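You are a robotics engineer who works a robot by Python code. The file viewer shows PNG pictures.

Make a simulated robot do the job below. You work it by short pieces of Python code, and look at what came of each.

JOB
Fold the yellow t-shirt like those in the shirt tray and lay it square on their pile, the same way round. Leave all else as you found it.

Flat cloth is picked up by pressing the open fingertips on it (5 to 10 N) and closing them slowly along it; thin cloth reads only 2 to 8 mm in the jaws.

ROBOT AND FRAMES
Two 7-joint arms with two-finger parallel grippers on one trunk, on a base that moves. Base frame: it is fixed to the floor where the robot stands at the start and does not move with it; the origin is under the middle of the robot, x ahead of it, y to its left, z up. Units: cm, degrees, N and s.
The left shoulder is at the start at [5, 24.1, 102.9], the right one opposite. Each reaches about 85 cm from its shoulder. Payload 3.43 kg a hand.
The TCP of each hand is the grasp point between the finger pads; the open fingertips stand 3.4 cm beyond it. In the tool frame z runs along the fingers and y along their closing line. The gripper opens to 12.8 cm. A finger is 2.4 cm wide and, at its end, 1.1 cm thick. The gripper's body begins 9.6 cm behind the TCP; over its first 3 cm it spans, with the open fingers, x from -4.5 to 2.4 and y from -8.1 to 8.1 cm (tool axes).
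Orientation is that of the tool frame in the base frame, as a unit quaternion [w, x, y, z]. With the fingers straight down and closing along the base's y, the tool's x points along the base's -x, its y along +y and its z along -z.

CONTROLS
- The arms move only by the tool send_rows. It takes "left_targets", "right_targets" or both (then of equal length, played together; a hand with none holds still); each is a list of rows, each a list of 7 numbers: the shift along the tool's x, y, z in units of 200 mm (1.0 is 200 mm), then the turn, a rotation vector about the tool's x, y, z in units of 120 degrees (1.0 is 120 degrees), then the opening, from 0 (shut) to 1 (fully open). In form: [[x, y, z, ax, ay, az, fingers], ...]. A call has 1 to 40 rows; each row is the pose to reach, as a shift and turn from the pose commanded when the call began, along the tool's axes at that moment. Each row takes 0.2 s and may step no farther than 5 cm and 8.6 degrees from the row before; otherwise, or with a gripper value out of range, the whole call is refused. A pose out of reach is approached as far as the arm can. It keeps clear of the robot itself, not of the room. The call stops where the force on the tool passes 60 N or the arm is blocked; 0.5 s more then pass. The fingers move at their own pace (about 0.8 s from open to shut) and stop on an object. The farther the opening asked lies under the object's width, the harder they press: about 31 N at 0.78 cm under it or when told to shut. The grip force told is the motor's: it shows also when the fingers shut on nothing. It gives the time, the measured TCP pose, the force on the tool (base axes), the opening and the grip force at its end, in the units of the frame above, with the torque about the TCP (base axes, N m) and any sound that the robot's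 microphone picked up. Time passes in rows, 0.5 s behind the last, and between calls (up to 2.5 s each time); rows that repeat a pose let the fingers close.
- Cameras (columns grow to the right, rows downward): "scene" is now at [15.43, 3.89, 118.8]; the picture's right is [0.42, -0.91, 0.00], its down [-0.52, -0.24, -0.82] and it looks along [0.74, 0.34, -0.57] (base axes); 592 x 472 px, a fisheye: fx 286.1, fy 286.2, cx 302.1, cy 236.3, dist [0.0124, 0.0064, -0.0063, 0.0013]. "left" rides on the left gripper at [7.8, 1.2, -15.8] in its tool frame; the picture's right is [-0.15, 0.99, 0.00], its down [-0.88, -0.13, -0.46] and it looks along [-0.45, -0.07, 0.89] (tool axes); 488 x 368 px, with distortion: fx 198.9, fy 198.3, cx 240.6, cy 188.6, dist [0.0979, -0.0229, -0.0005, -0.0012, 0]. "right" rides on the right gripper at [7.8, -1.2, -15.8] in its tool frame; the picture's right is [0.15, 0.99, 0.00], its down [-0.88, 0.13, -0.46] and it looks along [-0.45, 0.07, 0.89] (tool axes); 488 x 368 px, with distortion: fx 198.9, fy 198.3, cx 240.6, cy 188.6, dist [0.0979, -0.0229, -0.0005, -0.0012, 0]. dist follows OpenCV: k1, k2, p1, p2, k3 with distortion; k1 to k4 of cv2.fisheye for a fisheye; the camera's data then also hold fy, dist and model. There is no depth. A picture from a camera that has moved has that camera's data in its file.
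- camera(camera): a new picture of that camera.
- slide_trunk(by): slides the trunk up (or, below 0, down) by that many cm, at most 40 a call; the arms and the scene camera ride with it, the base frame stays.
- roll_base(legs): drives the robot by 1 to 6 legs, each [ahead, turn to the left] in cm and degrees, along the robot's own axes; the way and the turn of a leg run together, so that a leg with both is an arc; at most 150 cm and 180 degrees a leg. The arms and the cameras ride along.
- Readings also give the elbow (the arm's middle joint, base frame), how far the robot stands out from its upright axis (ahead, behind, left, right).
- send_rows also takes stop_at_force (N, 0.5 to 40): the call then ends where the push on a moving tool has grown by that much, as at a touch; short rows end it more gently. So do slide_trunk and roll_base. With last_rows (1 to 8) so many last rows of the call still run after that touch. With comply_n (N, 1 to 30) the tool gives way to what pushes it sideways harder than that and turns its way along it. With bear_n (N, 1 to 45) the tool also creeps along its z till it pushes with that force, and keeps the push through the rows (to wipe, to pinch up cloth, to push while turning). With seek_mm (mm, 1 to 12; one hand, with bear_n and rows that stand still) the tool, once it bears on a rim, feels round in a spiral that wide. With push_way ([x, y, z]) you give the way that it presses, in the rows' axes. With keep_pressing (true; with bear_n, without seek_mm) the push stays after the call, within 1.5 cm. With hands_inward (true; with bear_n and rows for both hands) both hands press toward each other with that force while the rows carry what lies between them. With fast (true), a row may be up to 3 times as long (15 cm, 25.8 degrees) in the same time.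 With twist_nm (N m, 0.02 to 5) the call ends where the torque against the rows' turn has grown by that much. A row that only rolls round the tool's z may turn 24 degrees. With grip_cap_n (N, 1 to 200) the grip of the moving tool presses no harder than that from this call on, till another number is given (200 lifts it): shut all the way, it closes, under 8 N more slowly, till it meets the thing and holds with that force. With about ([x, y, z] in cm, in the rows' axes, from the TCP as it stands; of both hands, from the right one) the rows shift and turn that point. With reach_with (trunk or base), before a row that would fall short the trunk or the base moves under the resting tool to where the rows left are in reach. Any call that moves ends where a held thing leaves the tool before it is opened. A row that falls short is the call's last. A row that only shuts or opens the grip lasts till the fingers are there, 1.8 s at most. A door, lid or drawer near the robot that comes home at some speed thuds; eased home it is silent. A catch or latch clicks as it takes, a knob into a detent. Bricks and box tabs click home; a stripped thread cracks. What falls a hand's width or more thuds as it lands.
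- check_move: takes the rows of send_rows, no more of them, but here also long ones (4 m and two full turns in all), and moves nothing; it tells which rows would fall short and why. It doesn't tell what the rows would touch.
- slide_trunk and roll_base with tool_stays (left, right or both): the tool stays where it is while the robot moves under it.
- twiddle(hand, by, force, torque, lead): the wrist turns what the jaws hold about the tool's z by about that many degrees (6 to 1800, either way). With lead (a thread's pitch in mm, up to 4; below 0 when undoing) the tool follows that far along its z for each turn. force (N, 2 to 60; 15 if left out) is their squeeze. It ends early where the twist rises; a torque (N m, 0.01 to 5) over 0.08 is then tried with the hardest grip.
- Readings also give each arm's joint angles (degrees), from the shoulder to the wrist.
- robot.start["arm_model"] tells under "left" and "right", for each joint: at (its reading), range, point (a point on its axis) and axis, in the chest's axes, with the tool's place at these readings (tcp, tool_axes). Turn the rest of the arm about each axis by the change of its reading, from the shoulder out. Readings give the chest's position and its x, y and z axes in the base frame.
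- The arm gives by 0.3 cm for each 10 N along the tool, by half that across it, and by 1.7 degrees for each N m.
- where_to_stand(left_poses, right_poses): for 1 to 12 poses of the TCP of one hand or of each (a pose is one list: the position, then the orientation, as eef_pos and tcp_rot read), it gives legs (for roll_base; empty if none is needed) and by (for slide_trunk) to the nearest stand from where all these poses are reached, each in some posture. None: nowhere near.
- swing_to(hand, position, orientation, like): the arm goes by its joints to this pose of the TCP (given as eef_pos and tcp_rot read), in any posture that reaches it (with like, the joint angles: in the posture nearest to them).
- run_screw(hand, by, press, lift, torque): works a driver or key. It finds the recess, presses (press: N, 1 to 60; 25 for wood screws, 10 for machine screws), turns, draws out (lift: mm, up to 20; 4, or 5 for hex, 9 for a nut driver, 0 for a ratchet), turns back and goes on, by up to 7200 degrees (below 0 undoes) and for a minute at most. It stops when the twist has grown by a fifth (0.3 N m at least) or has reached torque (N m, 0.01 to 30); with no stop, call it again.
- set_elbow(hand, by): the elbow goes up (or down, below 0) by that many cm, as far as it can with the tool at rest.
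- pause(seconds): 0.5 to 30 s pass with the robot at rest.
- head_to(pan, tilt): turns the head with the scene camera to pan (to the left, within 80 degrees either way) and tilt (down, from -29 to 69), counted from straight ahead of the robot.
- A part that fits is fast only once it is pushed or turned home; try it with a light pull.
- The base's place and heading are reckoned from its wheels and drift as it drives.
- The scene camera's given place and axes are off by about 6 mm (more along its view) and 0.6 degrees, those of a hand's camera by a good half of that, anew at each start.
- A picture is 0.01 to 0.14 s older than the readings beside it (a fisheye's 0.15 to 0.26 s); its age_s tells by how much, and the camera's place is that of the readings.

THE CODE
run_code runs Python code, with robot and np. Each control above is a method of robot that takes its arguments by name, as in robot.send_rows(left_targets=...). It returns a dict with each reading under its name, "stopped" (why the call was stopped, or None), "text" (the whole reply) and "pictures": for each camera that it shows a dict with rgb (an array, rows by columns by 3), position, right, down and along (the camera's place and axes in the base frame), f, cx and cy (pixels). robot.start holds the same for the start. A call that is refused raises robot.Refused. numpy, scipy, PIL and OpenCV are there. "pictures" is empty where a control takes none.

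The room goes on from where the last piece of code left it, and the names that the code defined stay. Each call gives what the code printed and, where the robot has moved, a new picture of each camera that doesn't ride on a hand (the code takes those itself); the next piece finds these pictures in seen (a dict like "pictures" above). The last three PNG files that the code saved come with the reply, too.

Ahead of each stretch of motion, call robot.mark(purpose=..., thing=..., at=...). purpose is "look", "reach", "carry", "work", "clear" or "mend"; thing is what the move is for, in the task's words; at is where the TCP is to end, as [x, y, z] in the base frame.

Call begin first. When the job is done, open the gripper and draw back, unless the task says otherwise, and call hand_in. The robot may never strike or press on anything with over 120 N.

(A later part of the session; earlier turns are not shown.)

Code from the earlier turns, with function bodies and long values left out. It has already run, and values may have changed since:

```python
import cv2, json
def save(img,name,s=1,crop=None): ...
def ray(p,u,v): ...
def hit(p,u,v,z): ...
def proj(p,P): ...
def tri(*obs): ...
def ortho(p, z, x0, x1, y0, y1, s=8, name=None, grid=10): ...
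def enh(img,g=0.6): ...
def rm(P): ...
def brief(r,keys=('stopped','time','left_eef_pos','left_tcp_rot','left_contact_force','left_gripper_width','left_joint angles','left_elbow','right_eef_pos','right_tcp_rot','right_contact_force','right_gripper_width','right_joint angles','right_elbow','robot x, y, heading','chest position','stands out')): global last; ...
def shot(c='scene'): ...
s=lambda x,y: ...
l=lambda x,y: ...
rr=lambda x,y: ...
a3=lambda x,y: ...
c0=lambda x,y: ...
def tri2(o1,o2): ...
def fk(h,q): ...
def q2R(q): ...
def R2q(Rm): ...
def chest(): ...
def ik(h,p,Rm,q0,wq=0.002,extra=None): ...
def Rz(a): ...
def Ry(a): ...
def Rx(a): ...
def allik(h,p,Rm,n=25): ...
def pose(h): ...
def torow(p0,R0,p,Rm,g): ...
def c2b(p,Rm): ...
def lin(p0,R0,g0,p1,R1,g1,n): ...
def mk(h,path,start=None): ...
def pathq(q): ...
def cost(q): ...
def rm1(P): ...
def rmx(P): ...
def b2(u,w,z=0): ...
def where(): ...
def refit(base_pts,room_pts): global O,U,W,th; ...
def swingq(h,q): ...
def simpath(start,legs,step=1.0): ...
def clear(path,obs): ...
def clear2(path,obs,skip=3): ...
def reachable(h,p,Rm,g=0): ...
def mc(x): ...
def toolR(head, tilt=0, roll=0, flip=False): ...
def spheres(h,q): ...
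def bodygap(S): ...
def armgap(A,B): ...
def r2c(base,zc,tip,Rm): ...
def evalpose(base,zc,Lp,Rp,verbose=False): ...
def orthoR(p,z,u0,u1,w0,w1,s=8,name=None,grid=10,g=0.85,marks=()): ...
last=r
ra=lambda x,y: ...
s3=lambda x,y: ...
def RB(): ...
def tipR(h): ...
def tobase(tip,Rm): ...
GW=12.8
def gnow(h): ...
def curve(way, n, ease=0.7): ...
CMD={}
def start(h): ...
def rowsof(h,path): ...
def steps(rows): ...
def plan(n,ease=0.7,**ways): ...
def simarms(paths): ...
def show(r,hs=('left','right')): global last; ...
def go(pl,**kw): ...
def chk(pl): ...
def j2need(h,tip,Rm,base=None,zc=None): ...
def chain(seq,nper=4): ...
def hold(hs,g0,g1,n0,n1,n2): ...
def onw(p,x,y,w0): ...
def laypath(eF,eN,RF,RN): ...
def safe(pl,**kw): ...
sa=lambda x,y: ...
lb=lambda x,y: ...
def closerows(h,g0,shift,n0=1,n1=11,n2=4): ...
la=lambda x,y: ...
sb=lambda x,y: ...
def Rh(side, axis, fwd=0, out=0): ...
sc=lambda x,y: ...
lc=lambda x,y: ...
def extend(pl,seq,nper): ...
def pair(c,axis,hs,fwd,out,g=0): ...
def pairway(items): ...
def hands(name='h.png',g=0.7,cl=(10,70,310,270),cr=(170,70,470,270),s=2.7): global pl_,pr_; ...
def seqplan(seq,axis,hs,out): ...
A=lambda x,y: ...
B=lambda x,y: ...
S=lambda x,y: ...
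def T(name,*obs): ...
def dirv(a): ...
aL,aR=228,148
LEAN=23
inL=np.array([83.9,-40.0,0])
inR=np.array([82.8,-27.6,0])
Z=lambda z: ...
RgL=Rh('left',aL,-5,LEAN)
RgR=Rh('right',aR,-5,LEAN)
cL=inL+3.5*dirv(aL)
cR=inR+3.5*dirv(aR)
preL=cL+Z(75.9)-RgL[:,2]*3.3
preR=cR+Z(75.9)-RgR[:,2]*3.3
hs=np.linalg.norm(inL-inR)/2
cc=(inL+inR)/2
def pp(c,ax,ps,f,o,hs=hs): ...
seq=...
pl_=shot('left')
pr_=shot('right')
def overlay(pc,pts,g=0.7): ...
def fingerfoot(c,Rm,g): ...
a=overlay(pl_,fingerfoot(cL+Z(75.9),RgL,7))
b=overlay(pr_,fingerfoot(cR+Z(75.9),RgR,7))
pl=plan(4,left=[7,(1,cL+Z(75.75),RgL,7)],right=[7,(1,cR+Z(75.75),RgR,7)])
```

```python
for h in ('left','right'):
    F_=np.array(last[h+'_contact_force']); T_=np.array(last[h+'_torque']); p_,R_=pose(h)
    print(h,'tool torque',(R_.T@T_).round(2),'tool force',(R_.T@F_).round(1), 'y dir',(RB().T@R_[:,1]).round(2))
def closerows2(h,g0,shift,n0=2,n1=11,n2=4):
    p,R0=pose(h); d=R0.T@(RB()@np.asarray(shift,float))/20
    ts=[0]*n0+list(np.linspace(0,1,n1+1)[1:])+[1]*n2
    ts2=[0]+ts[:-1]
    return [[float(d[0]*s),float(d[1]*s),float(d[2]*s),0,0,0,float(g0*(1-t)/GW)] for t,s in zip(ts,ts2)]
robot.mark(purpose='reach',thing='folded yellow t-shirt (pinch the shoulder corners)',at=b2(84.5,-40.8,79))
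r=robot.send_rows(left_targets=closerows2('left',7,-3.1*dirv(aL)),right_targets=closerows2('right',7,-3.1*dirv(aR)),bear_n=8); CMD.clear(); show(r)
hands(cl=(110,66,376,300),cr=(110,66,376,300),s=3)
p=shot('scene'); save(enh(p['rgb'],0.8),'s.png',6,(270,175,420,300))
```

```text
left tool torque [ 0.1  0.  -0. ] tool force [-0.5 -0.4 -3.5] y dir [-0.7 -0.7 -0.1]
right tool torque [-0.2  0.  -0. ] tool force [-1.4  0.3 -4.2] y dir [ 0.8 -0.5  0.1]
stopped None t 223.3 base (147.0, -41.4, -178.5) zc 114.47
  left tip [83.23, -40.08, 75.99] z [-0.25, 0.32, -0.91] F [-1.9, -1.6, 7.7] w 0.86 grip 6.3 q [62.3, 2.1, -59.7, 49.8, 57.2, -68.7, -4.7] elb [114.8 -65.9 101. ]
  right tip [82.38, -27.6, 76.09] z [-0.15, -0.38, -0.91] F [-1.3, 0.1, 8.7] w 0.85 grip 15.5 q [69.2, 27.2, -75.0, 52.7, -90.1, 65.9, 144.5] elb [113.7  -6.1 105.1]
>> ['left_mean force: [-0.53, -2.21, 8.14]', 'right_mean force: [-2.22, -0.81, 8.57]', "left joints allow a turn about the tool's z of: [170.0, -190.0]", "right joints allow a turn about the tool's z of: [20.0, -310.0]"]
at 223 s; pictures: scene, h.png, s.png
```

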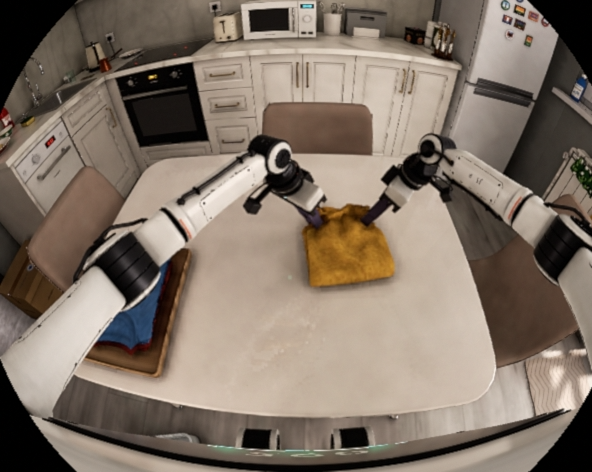

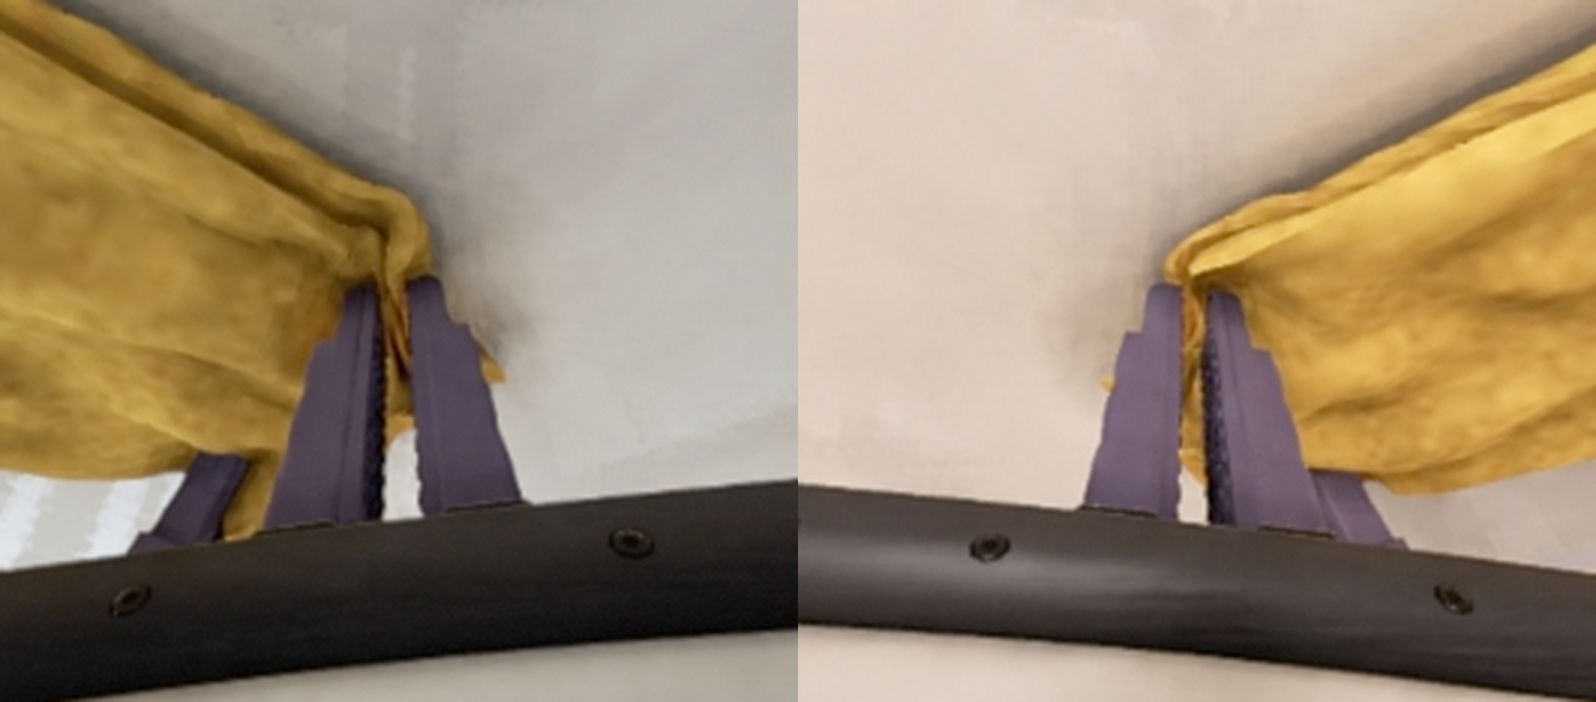

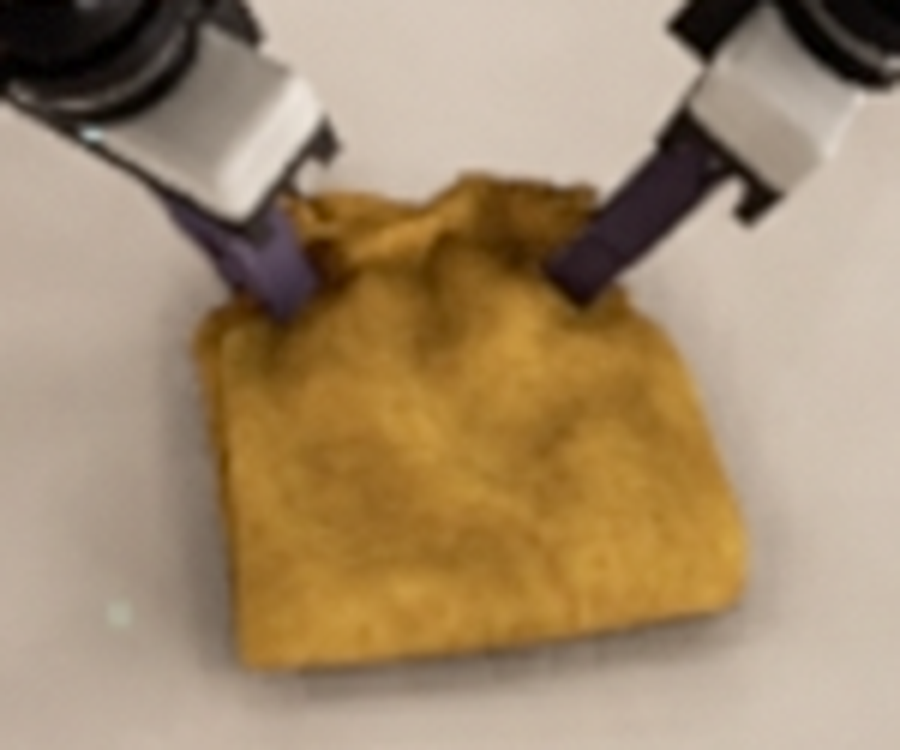

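```python
robot.mark(purpose='carry',thing='folded yellow t-shirt',at=b2(85,-33.6,86))
l_,r_=pp((82.9,-33.85,77.0),184,-40,-5,23,6.3); l2,r2=pp((84.6,-33.65,83.0),184.5,-29,0,27,6.6)
pl=plan(6,left=[0,(0.3,*l_,0),(1,*l2,0)],right=[0,(0.3,*r_,0),(1,*r2,0)])
r=safe(pl)
hands(cl=(40,20,448,300),cr=(40,20,448,300),s=2)
p=shot('scene'); save(enh(p['rgb'],0.8),'s.png',6,(270,165,420,300))
```

```text
left max step (np.float64(1.9), np.float64(3.7))
right max step (np.float64(2.0), np.float64(4.9))
stopped None t 225.5 base (147.0, -41.4, -178.5) zc 114.53
  left tip [85.52, -40.36, 82.56] z [-0.24, 0.38, -0.9] F [0.4, -0.5, -0.5] w 0.85 grip 4.5 q [63.7, 8.8, -57.9, 65.5, 60.7, -75.9, -13.0] elb [114.4 -69.7 101.6]
  right tip [84.22, -27.11, 82.4] z [-0.18, -0.41, -0.89] F [1.1, 0.0, -0.1] w 0.75 grip 13.9 q [72.1, 36.5, -73.5, 69.5, -89.9, 68.2, 144.1] elb [115.1  -1.3 106.8]
>> ["left joints allow a turn about the tool's z of: [160.0, -200.0]", "right joints allow a turn about the tool's z of: [20.0, -310.0]"]
at 226 s; pictures: scene, h.png, s.png
```

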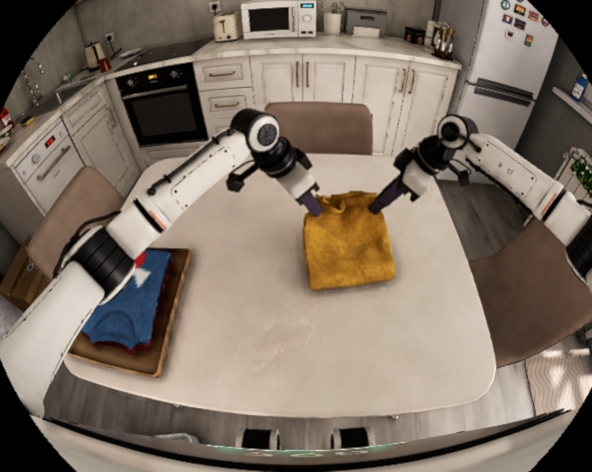

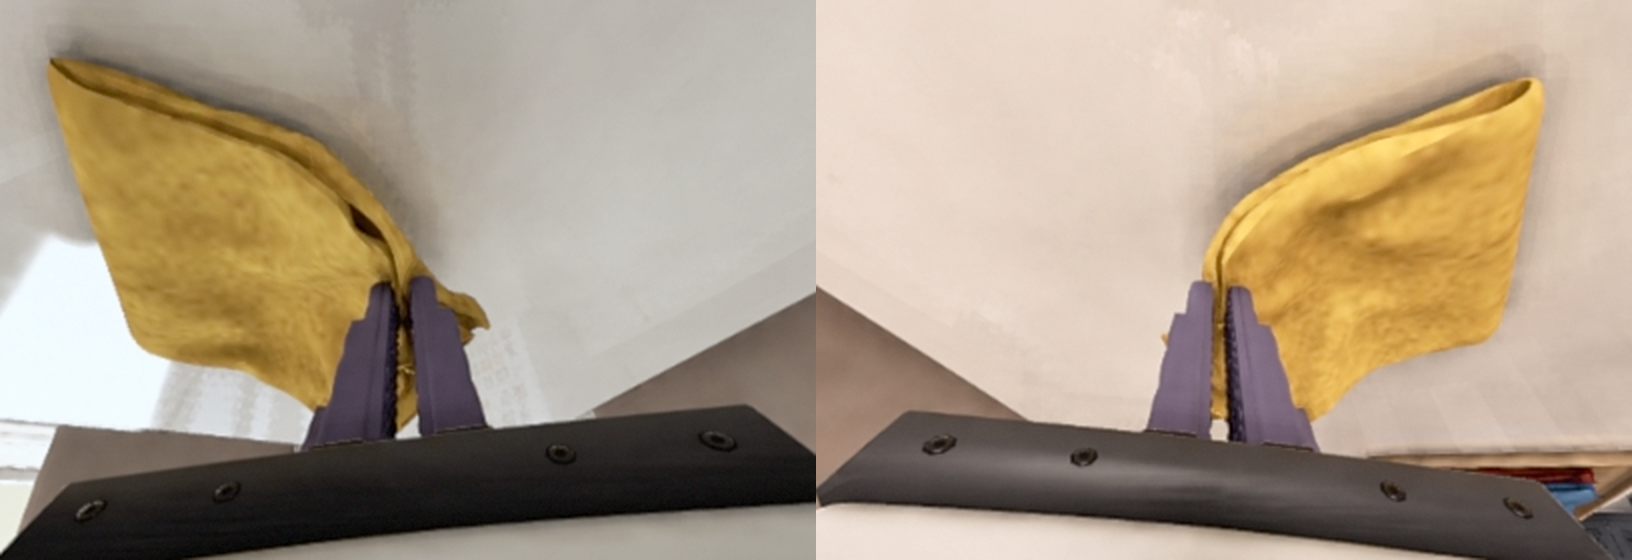

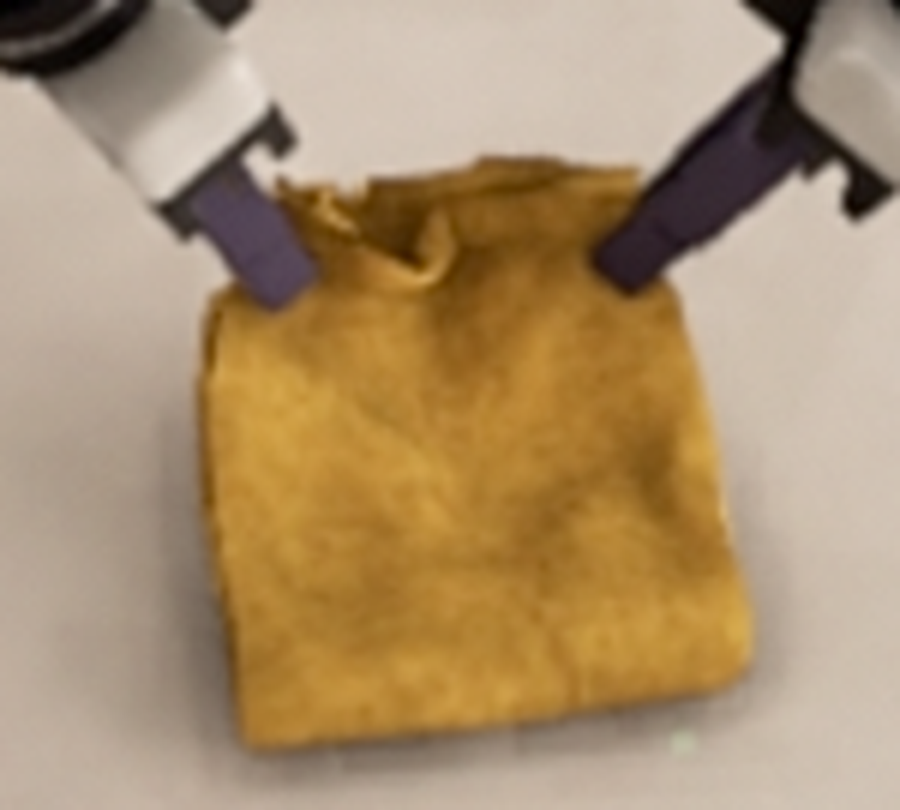

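```python
robot.mark(purpose='carry',thing='folded yellow t-shirt',at=b2(100,-38,103))
ways=[(0.35,(89.5,-33.1,90.0),185,-16,7,30),(0.7,(96.5,-33.0,96.0),184,-3,17,31),(1,(100.0,-37.5,100.2),180,4,22,30)]
Lw=[0];Rw=[0]
for t_,c_,ax_,ps_,f_,o_ in ways:
    l_,r_=pp(c_,ax_,ps_,f_,o_,6.7); Lw.append((t_,*l_,0)); Rw.append((t_,*r_,0))
pl=plan(13,left=Lw,right=Rw)
r=safe(pl)
hands(cl=(40,20,448,300),cr=(40,20,448,300),s=2)
p=shot('scene'); save(enh(p['rgb'],0.8),'s.png',5,(230,100,430,300))
```

```text
left max step (np.float64(2.9), np.float64(5.4))
right max step (np.float64(2.9), np.float64(5.3))
stopped None t 228.6 base (147.0, -41.4, -178.5) zc 114.56
  left tip [99.93, -44.24, 99.93] z [-0.28, 0.52, -0.81] F [0.0, 0.8, 0.0] w 0.84 grip 4.0 q [67.9, 31.6, -49.1, 113.9, 77.1, -87.6, -29.9] elb [117.3 -81.7 105.6]
  right tip [100.05, -30.65, 99.6] z [-0.28, -0.52, -0.81] F [0.0, -0.1, -1.0] w 0.76 grip 13.1 q [78.3, 59.2, -62.5, 120.0, -86.6, 71.6, 141.8] elb [122.7   7.7 112. ]
>> ["left joints allow a turn about the tool's z of: [140.0, -210.0]", "right joints allow a turn about the tool's z of: [30.0, -310.0]"]
at 229 s; pictures: scene, h.png, s.png
```

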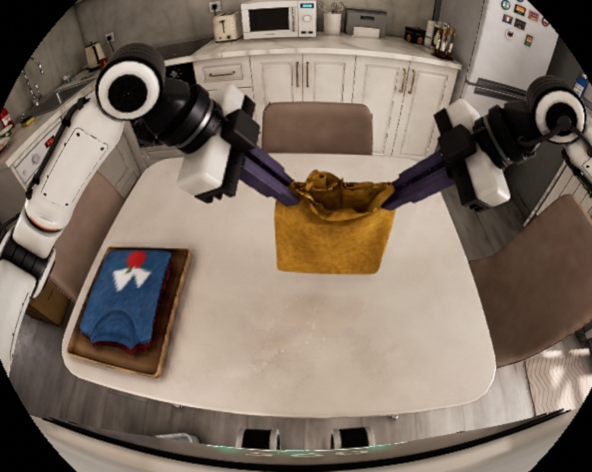

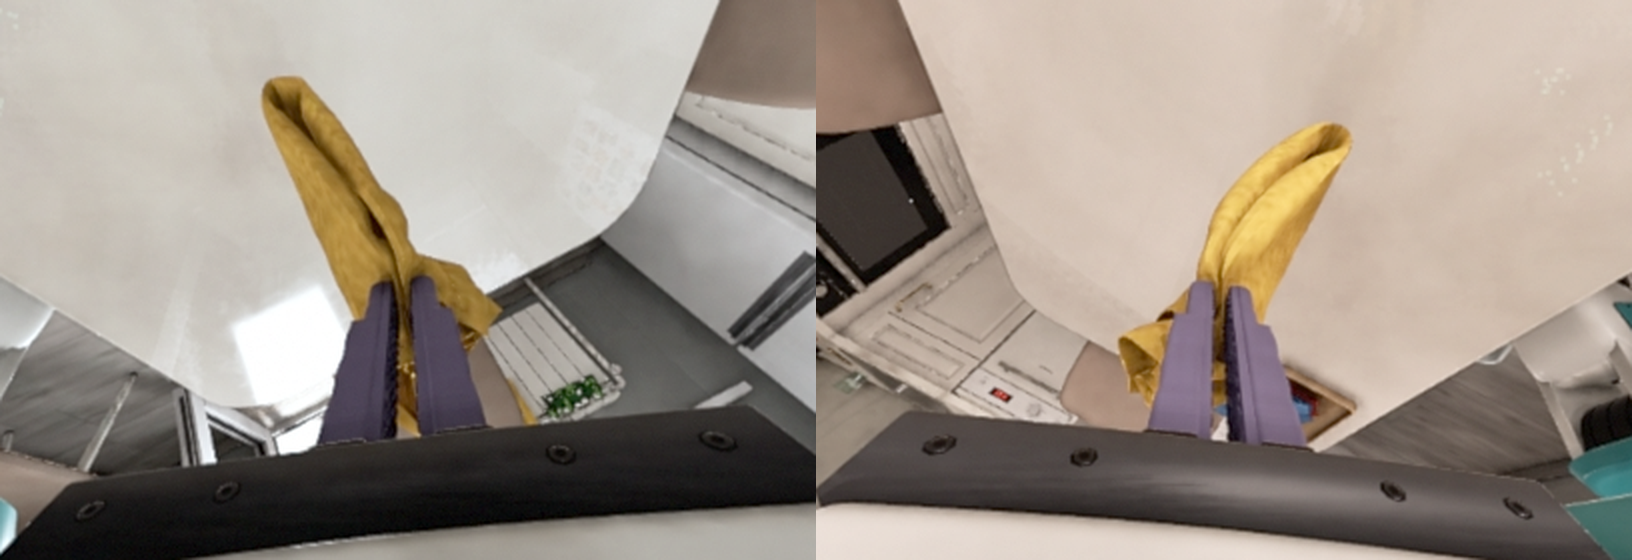

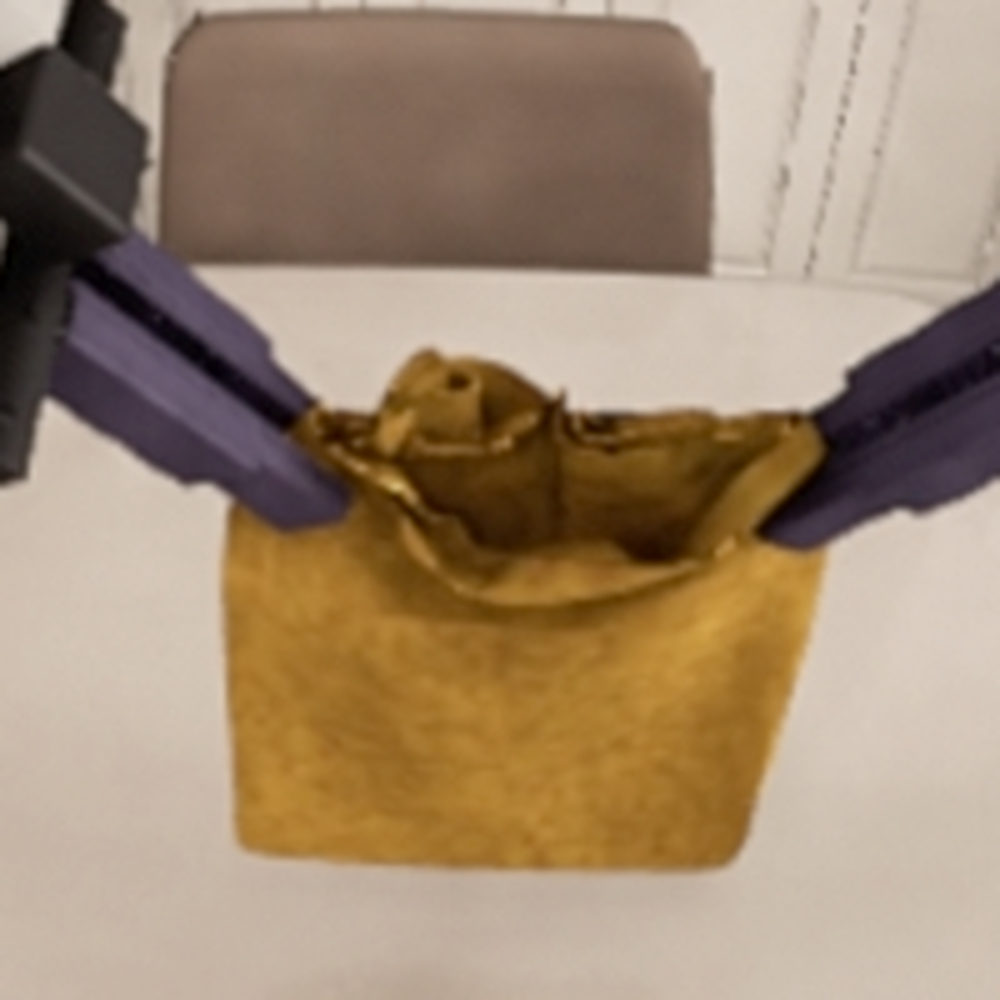

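```python
A=lambda x,y:(pl_,40+x/2-0.25,20+y/2-0.25)
B=lambda x,y:(pr_,40+(x-816)/2-0.25,20+y/2-0.25)
S=lambda x,y:(p,230+x/5-0.4,100+y/5-0.4)
T('fold L',A(283,78),S(243,850))
T('fold R',B(1335,125),S(735,866))
pA=p
orthoR(p,78.8,85,132,-105,-62,18,'o.png',5)
save(enh(p['rgb'],0.8),'s.png',7,(55,235,200,385))
```

```text
fold L [ 99.5 -47.4  80. ] [0.54, 0.54]
fold R [101.  -28.7  82.1] [0.72, 0.72]
at 229 s; pictures: o.png, s.png
```

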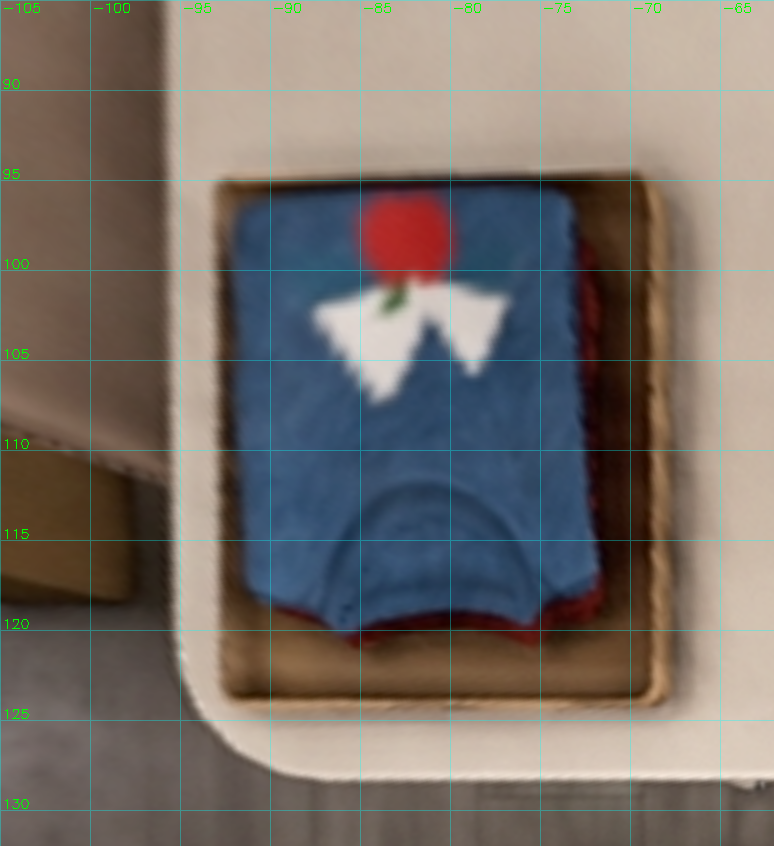

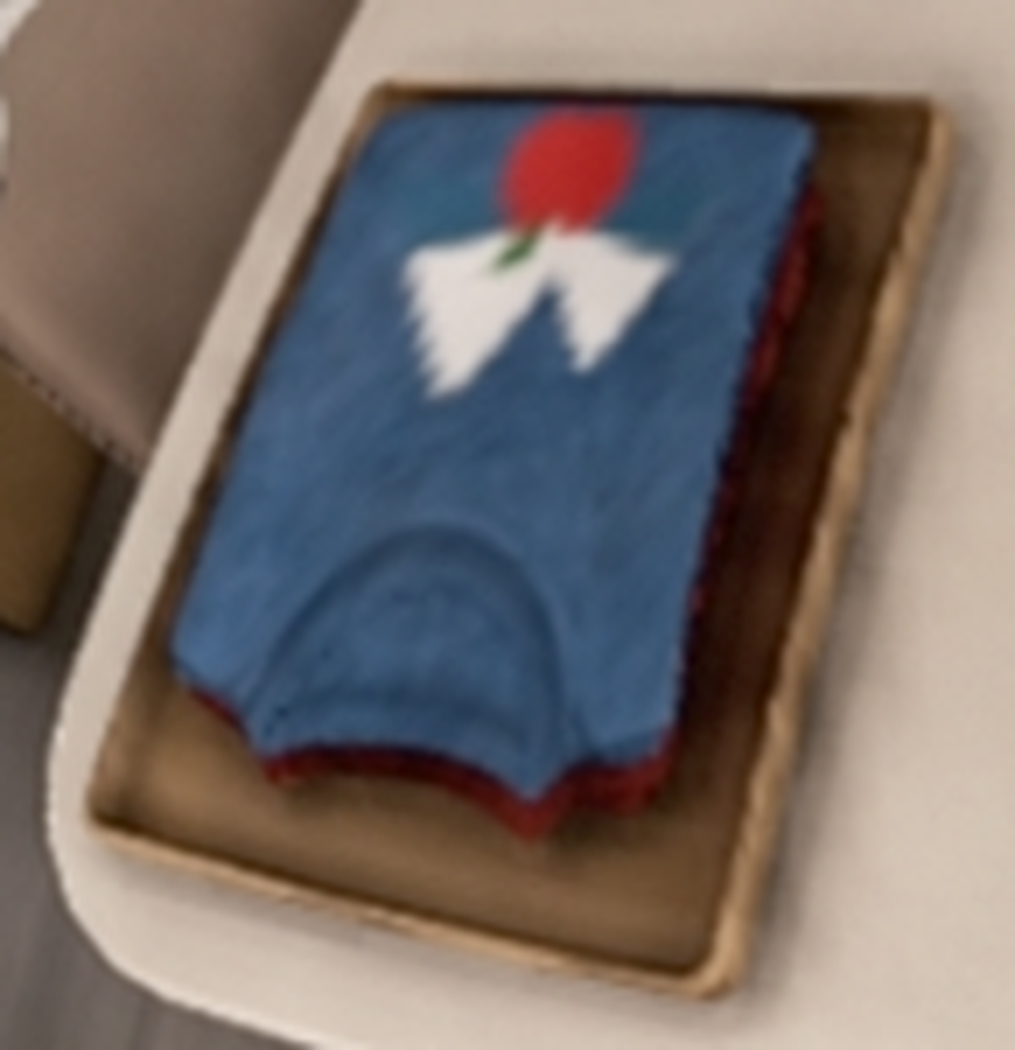

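```python
for base in ((149.7,-41,197),(150.2,-40.8,200),(150.6,-40.7,203)):
    print(base)
    for nm,c,ps,f,o in (('hang',(98,-82.8,101),12,30,26),('touch',(99,-83,98),14,33,26),('mid',(108,-82.3,91),24,42,24),('end',(114.5,-81.8,81),32,50,21),('out',(119,-81.6,84),32,50,21)):
        l_,r_=pp(c,183,ps,f,o,7.0 if nm!='out' else 10.5)
        print('  ',nm,j2need('left',*l_,base),j2need('right',*r_,base))
print(robot.start['arm_model']['right'])
```

```text
(149.7, -41, 197)
   hang (np.float64(58.1), np.float64(41.6)) (np.float64(52.9), np.float64(-6.0))
   touch (np.float64(57.1), np.float64(46.2)) (np.float64(51.3), np.float64(-4.6))
   mid (np.float64(51.5), np.float64(66.0)) (np.float64(44.0), np.float64(-1.6))
   end (np.float64(51.1), np.float64(71.5)) (np.float64(42.5), np.float64(-1.6))
   out (np.float64(50.9), np.float64(79.0)) (np.float64(36.9), np.float64(0.8))
(150.2, -40.8, 200)
   hang (np.float64(59.7), np.float64(32.3)) (np.float64(52.2), np.float64(-2.0))
   touch (np.float64(58.6), np.float64(37.8)) (np.float64(50.6), np.float64(-0.7))
   mid (np.float64(52.9), np.float64(59.3)) (np.float64(43.4), np.float64(1.8))
   end (np.float64(52.3), np.float64(65.5)) (np.float64(41.9), np.float64(1.2))
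   out (np.float64(51.9), np.float64(73.1)) (np.float64(36.3), np.float64(3.4))
(150.6, -40.7, 203)
   hang (np.float64(61.2), None) (np.float64(51.3), np.float64(2.3))
   touch (np.float64(60.1), np.float64(28.2)) (np.float64(49.7), np.float64(3.5))
   mid (np.float64(54.2), np.float64(52.6)) (np.float64(42.5), np.float64(5.4))
   end (np.float64(53.4), np.float64(59.5)) (np.float64(41.2), np.float64(4.2))
   out (np.float64(52.9), np.float64(67.1)) (np.float64(35.6), np.float64(6.1))
{'at': [95.34, 19.05, -66.37, 91.81, -83.57, 115.08, -104.75], 'range': [[-66.0, 170.0], [-23.0, 147.0], [-147.0, 147.0], [2.0, 144.0], [-164.0, 164.0], [-115.0, 115.0], [-172.0, 172.0]], 'point': [[5.0, -17.67, 0.0], [5.0, -24.11, 0.0], [13.75, -27.15, 0.82], [34.7, -32.5, 3.58], [38.81, -24.69, 7.85], [43.51, -6.82, 16.5], [43.51, -6.82, 11.0]], 'axis': [[0.0, -1.0, 0.0], [0.093, 0.0, -0.9957], [0.9412, -0.3263, 0.0879], [-0.2154, -0.3788, 0.9], [0.2305, 0.8759, 0.4238], [-0.9671, 0.2545, 0.0], [0.0, 0.0, -1.0]], 'slides': [False, False, False, False, False, False, False], 'tcp': [43.51, -6.82, -7.1], 'tool_axes': [[-1.0, -0.0001, 0.0], [-0.0001, 1.0, 0.0], [0.0, 0.0, -1.0]]}
at 229 s; pictures: none, as the robot has not moved
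```

```python
robot.mark(purpose='carry',thing='folded yellow t-shirt to the pile in the shirt tray',at=b2(99,-83,104))
r=robot.roll_base(legs=[[-3.3,17.5]]); CMD.clear(); show(r)
p=shot('scene'); pl_=shot('left'); pr_=shot('right')
a=orthoR(pA,78.8,85,132,-105,-62,18,None,5); b=orthoR(p,78.8,85,132,-105,-62,18,None,5)
save(np.hstack([a,b]),'o.png')
save(np.hstack([enh(pl_['rgb'],0.8),enh(pr_['rgb'],0.8)]),'h.png',1.6)
```

```text
stopped None t 231.1 base (149.8, -40.9, -160.7) zc 114.46
  left tip [106.03, -57.64, 99.87] z [-0.42, 0.41, -0.81] F [-0.2, -0.6, -0.3] w 0.84 grip 4.0 q [67.9, 31.5, -49.1, 113.9, 77.1, -87.6, -29.9] elb [134.1 -87.9 105.5]
  right tip [102.07, -44.67, 99.63] z [-0.11, -0.59, -0.8] F [0.5, -0.4, 0.1] w 0.75 grip 12.8 q [78.3, 59.2, -62.5, 119.9, -86.4, 71.7, 141.8] elb [112.1  -1.2 111.8]
at 232 s; pictures: scene, o.png, h.png
```

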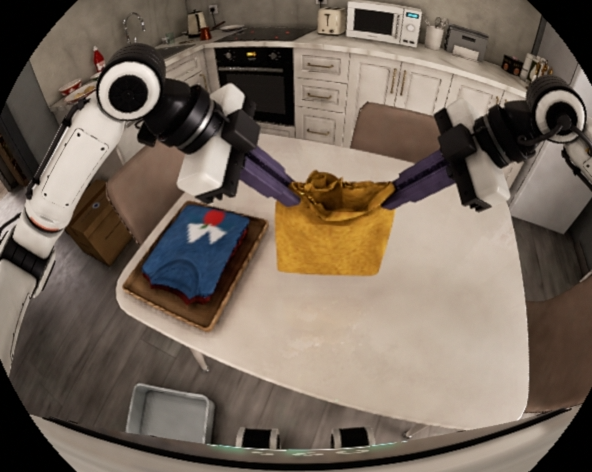

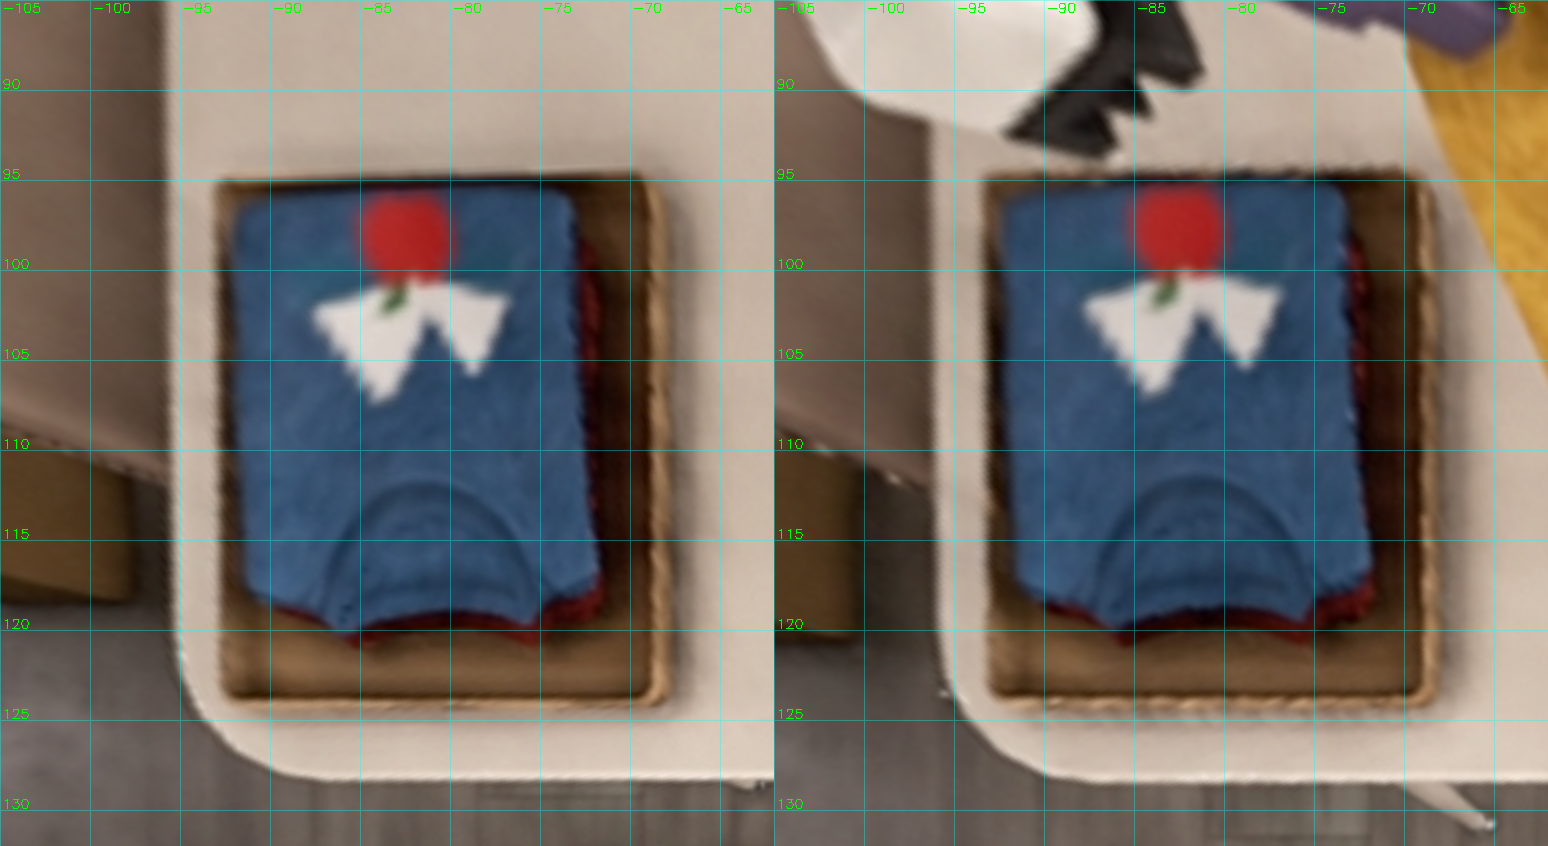

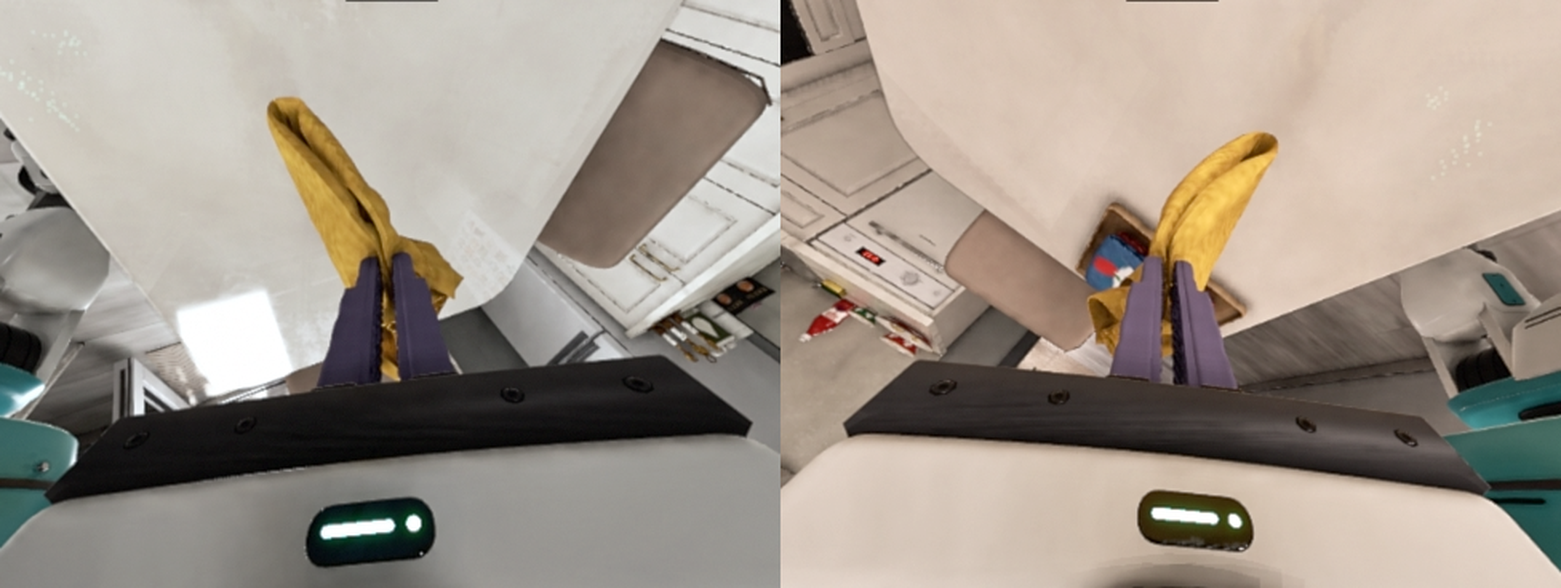

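```python
def wayplan(n,ways,ease=0.7,g0=0):
    Lw=[g0];Rw=[g0]
    for t_,c_,ax_,ps_,f_,o_,hs_,g_ in ways:
        l_,r_=pp(c_,ax_,ps_,f_,o_,hs_); Lw.append((t_,*l_,g_)); Rw.append((t_,*r_,g_))
    return plan(n,ease,left=Lw,right=Rw)
pl=wayplan(14,[(0.4,(101.5,-63,102.2),191,8,26,30,6.9,0),(1,(98.0,-82.3,101.3),183,15,31,28,7.15,0)],ease=0.9)
seq=[('mid',*pp((108,-82.1,91),183,24,42,24,7.2)),('end',*pp((114.5,-81.7,81),183,32,50,21,7.2)),('out',*pp((119,-81.5,84),183,32,50,21,10.5))]
print(extend(pl,seq,5))
```

```text
left max step (np.float64(3.4), np.float64(2.7))
right max step (np.float64(3.2), np.float64(1.1))
right hand would fall short: row 24, 25, 26, 27, 28, 29 (row 24: joint 5, 7 at its end (1 is at the shoulder); short by 2.3 cm and 2.0 degrees; another posture of the arm reaches the last pose; with reach_with the robot looks for a place from which the rows are in reach)
at 232 s; pictures: scene
```

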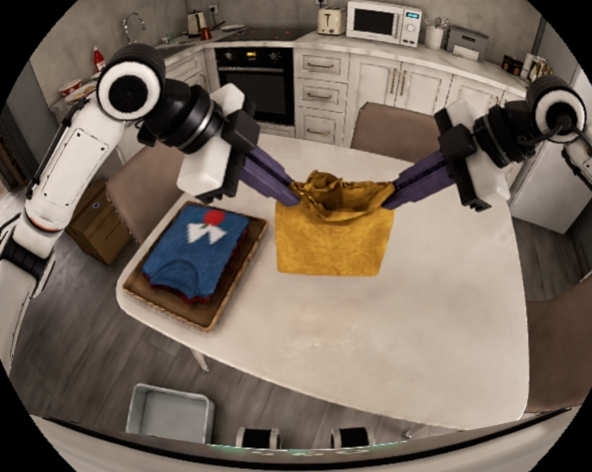

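```python
def pq(c,ax,hs,Lo,Ro):
    c=np.array(c,float); rt=dirv(ax-90)
    return (c-hs*rt,Rh('left',ax-Lo[0],Lo[1],Lo[2])),(c+hs*rt,Rh('right',ax+Ro[0],Ro[1],Ro[2]))
for Ro in [(32,50,21),(32,42,21),(32,35,21),(40,45,21),(45,45,15),(25,45,30),(20,45,35),(32,45,30),(40,40,25),(20,40,25),(15,45,20),(40,50,10),(30,40,35)]:
    mid=tuple((np.array(Ro)+[15,31,28])/2)
    seq=[('mid',*pq((108,-82.1,91),183,7.2,(24,42,24),mid)),('end',*pq((114.5,-81.7,81),183,7.2,(32,50,21),Ro)),('out',*pq((118.5,-81.5,85),183,10.5,(32,50,21),Ro))]
    print(Ro,extend(pl,seq,5)[:150])
```

```text
(32, 50, 21) right hand would fall short: row 24, 25, 26, 27, 28, 29 (row 24: joint 5, 7 at its end (1 is at the shoulder); short by 2.2 cm and 2.0 degrees; anothe
(32, 42, 21) every row is in reach
(32, 35, 21) every row is in reach
(40, 45, 21) every row is in reach
(45, 45, 15) every row is in reach
(25, 45, 30) right hand would fall short: row 29 (row 29: joint 5, 7 at its end (1 is at the shoulder); short by 1.4 cm and 1.0 degrees; another posture of the arm
(20, 45, 35) right hand would fall short: row 24, 25, 26, 27, 28, 29 (row 24: joint 5, 7 at its end (1 is at the shoulder); short by 2.0 cm and 2.0 degrees; anothe
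(32, 45, 30) every row is in reach
(40, 40, 25) every row is in reach
(20, 40, 25) every row is in reach
(15, 45, 20) right hand would fall short: row 22, 23, 24, 25, 26, 27, 28, 29 (row 22: joint 5, 7 at its end (1 is at the shoulder); short by 0.7 cm and 1.0 degrees
(40, 50, 10) right hand would fall short: row 24, 25, 26, 27, 28, 29 (row 24: joint 5, 7 at its end (1 is at the shoulder); short by 0.9 cm and 1.0 degrees; anothe
(30, 40, 35) every row is in reach
at 232 s; pictures: scene
```

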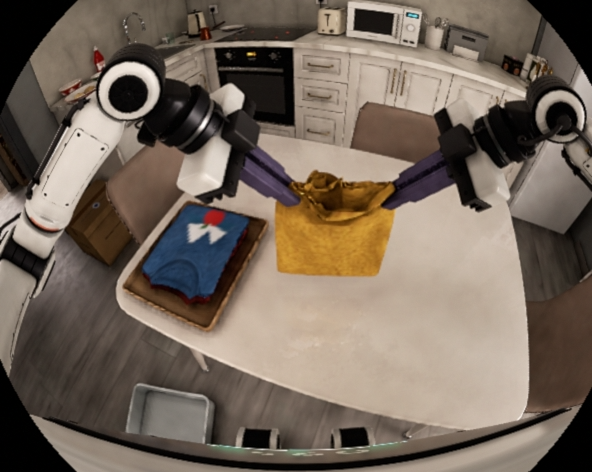

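```python
r=safe(pl)
p=shot('scene'); pl_=shot('left'); pr_=shot('right')
save(enh(p['rgb'],0.8),'s.png',5,(90,120,300,340))
hands(cl=(60,0,428,260),cr=(60,0,428,260),s=2.2)
```

```text
stopped None t 235.2 base (149.8, -40.8, -160.7) zc 114.88
  left tip [98.45, -89.28, 101.49] z [-0.35, 0.55, -0.76] F [-0.7, 0.1, 0.0] w 0.84 grip 3.8 q [86.2, 30.9, -42.0, 28.7, 88.1, -101.4, -129.1] elb [132.4 -88.2 114.3]
  right tip [97.8, -75.25, 101.1] z [-0.28, -0.59, -0.76] F [0.2, -0.0, -0.2] w 0.73 grip 12.3 q [88.4, 3.3, -74.8, 74.0, -113.2, 67.2, 154.5] elb [107.8 -30.5 114.6]
>> ["left joints allow a turn about the tool's z of: [40.0, -300.0]", "right joints allow a turn about the tool's z of: [20.0, -330.0]"]
at 235 s; pictures: scene, s.png, h.png
```

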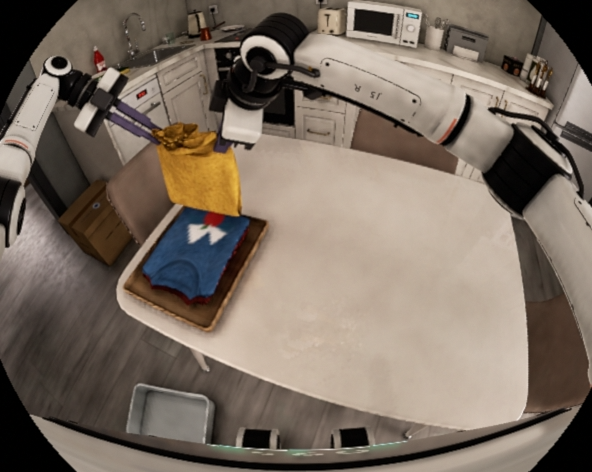

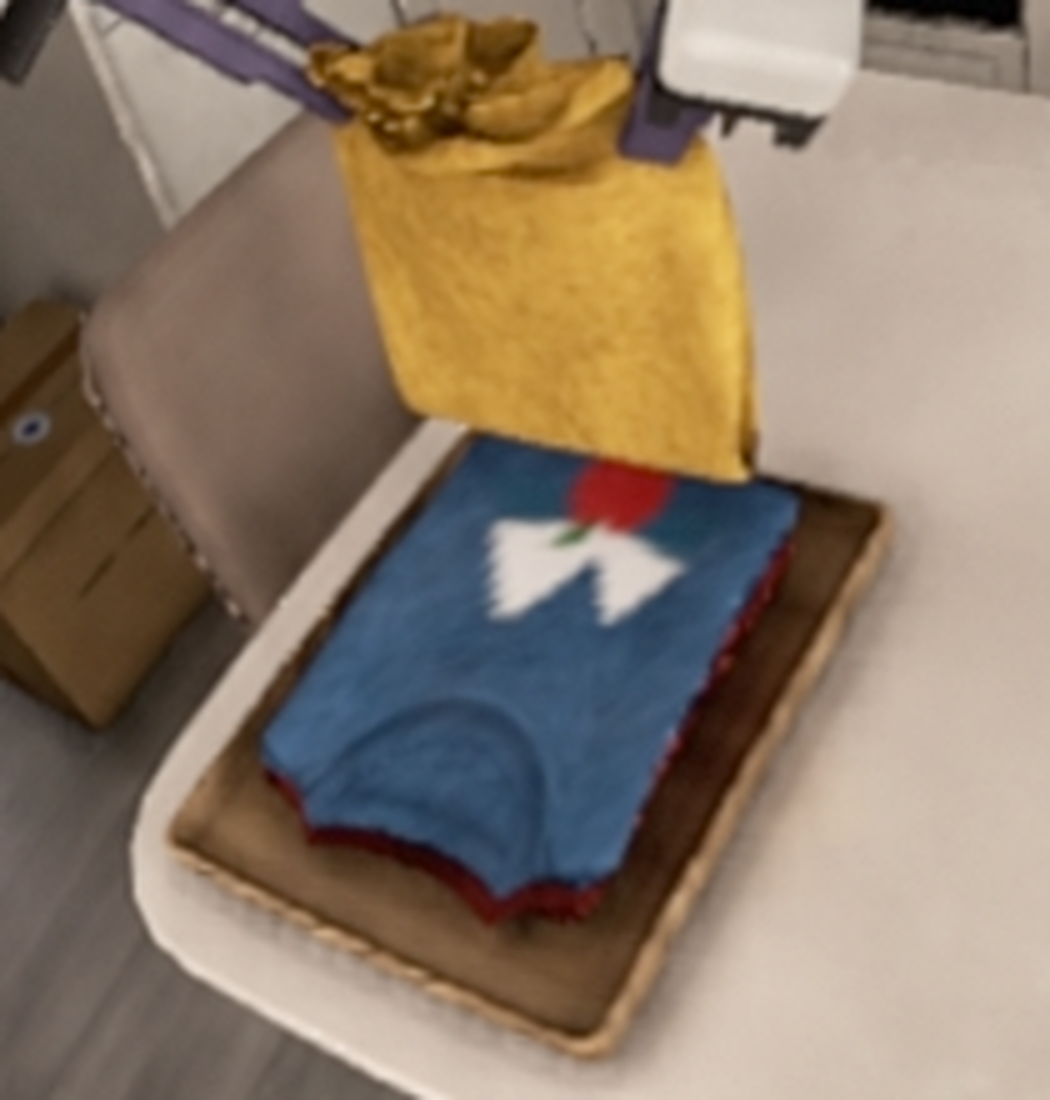

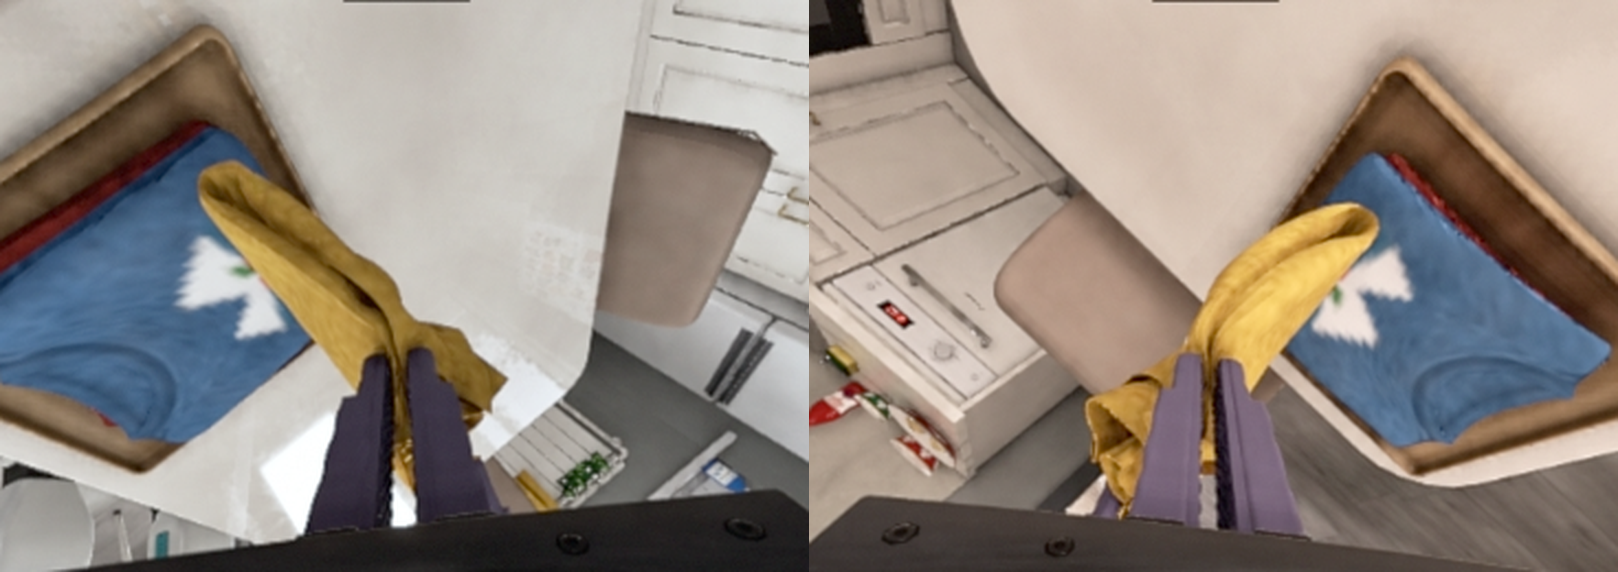

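```python
A=lambda x,y:(pl_,60+x/2.2-0.27,y/2.2-0.27)
B=lambda x,y:(pr_,60+(x-809)/2.2-0.27,y/2.2-0.27)
S=lambda x,y:(p,90+x/5-0.4,120+y/5-0.4)
T('fold L',A(217,165),S(412,410))
T('fold R',B(1366,209),S(748,476))
T('blue far L',A(213,126),S(480,425))
T('blue far R',B(1376,153),S(797,493))
T('white peak big',A(178,303),B(1342,346),S(497,620))
T('white peak small',A(240,338),B(1410,298),S(606,624))
T('leaf',A(241,270),B(1336,297),S(570,537))
T('collar R',A(130,438),B(1572,398),S(503,897))
T('shoulder R',A(185,441),B(1609,352),S(625,872))
T('collar L',B(1450,443),S(310,828))
T('shoulder L',B(1392,445),S(263,755))
a=orthoR(pl_,78.8,88,126,-100,-66,22,None,5); b=orthoR(pr_,78.8,88,126,-100,-66,22,None,5)
save(np.hstack([a,b]),'o.png')
```

```text
fold L [ 98.7 -93.1  83. ] [0.94, 0.94]
fold R [ 97.7 -74.6  82.4] [0.08, 0.08]
blue far L [ 96.2 -92.6  79. ] [0.04, 0.04]
blue far R [ 95.7 -73.3  79.6] [0.07, 0.07]
white peak big [105.8 -85.3  78.9] [0.66, 1.79, 1.46]
white peak small [105.1 -78.8  78.9] [0.29, 0.25, 0.35]
leaf [100.9 -83.7  78.5] [0.18, 0.17, 0.23]
collar R [118.9 -76.5  78. ] [0.13, 0.4, 0.36]
shoulder R [116.2 -72.3  78.4] [0.13, 0.63, 0.68]
collar L [119.5 -87.9  77.1] [0.4, 0.4]
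shoulder L [117.2 -93.   77.2] [0.59, 0.59]
at 235 s; pictures: o.png
```

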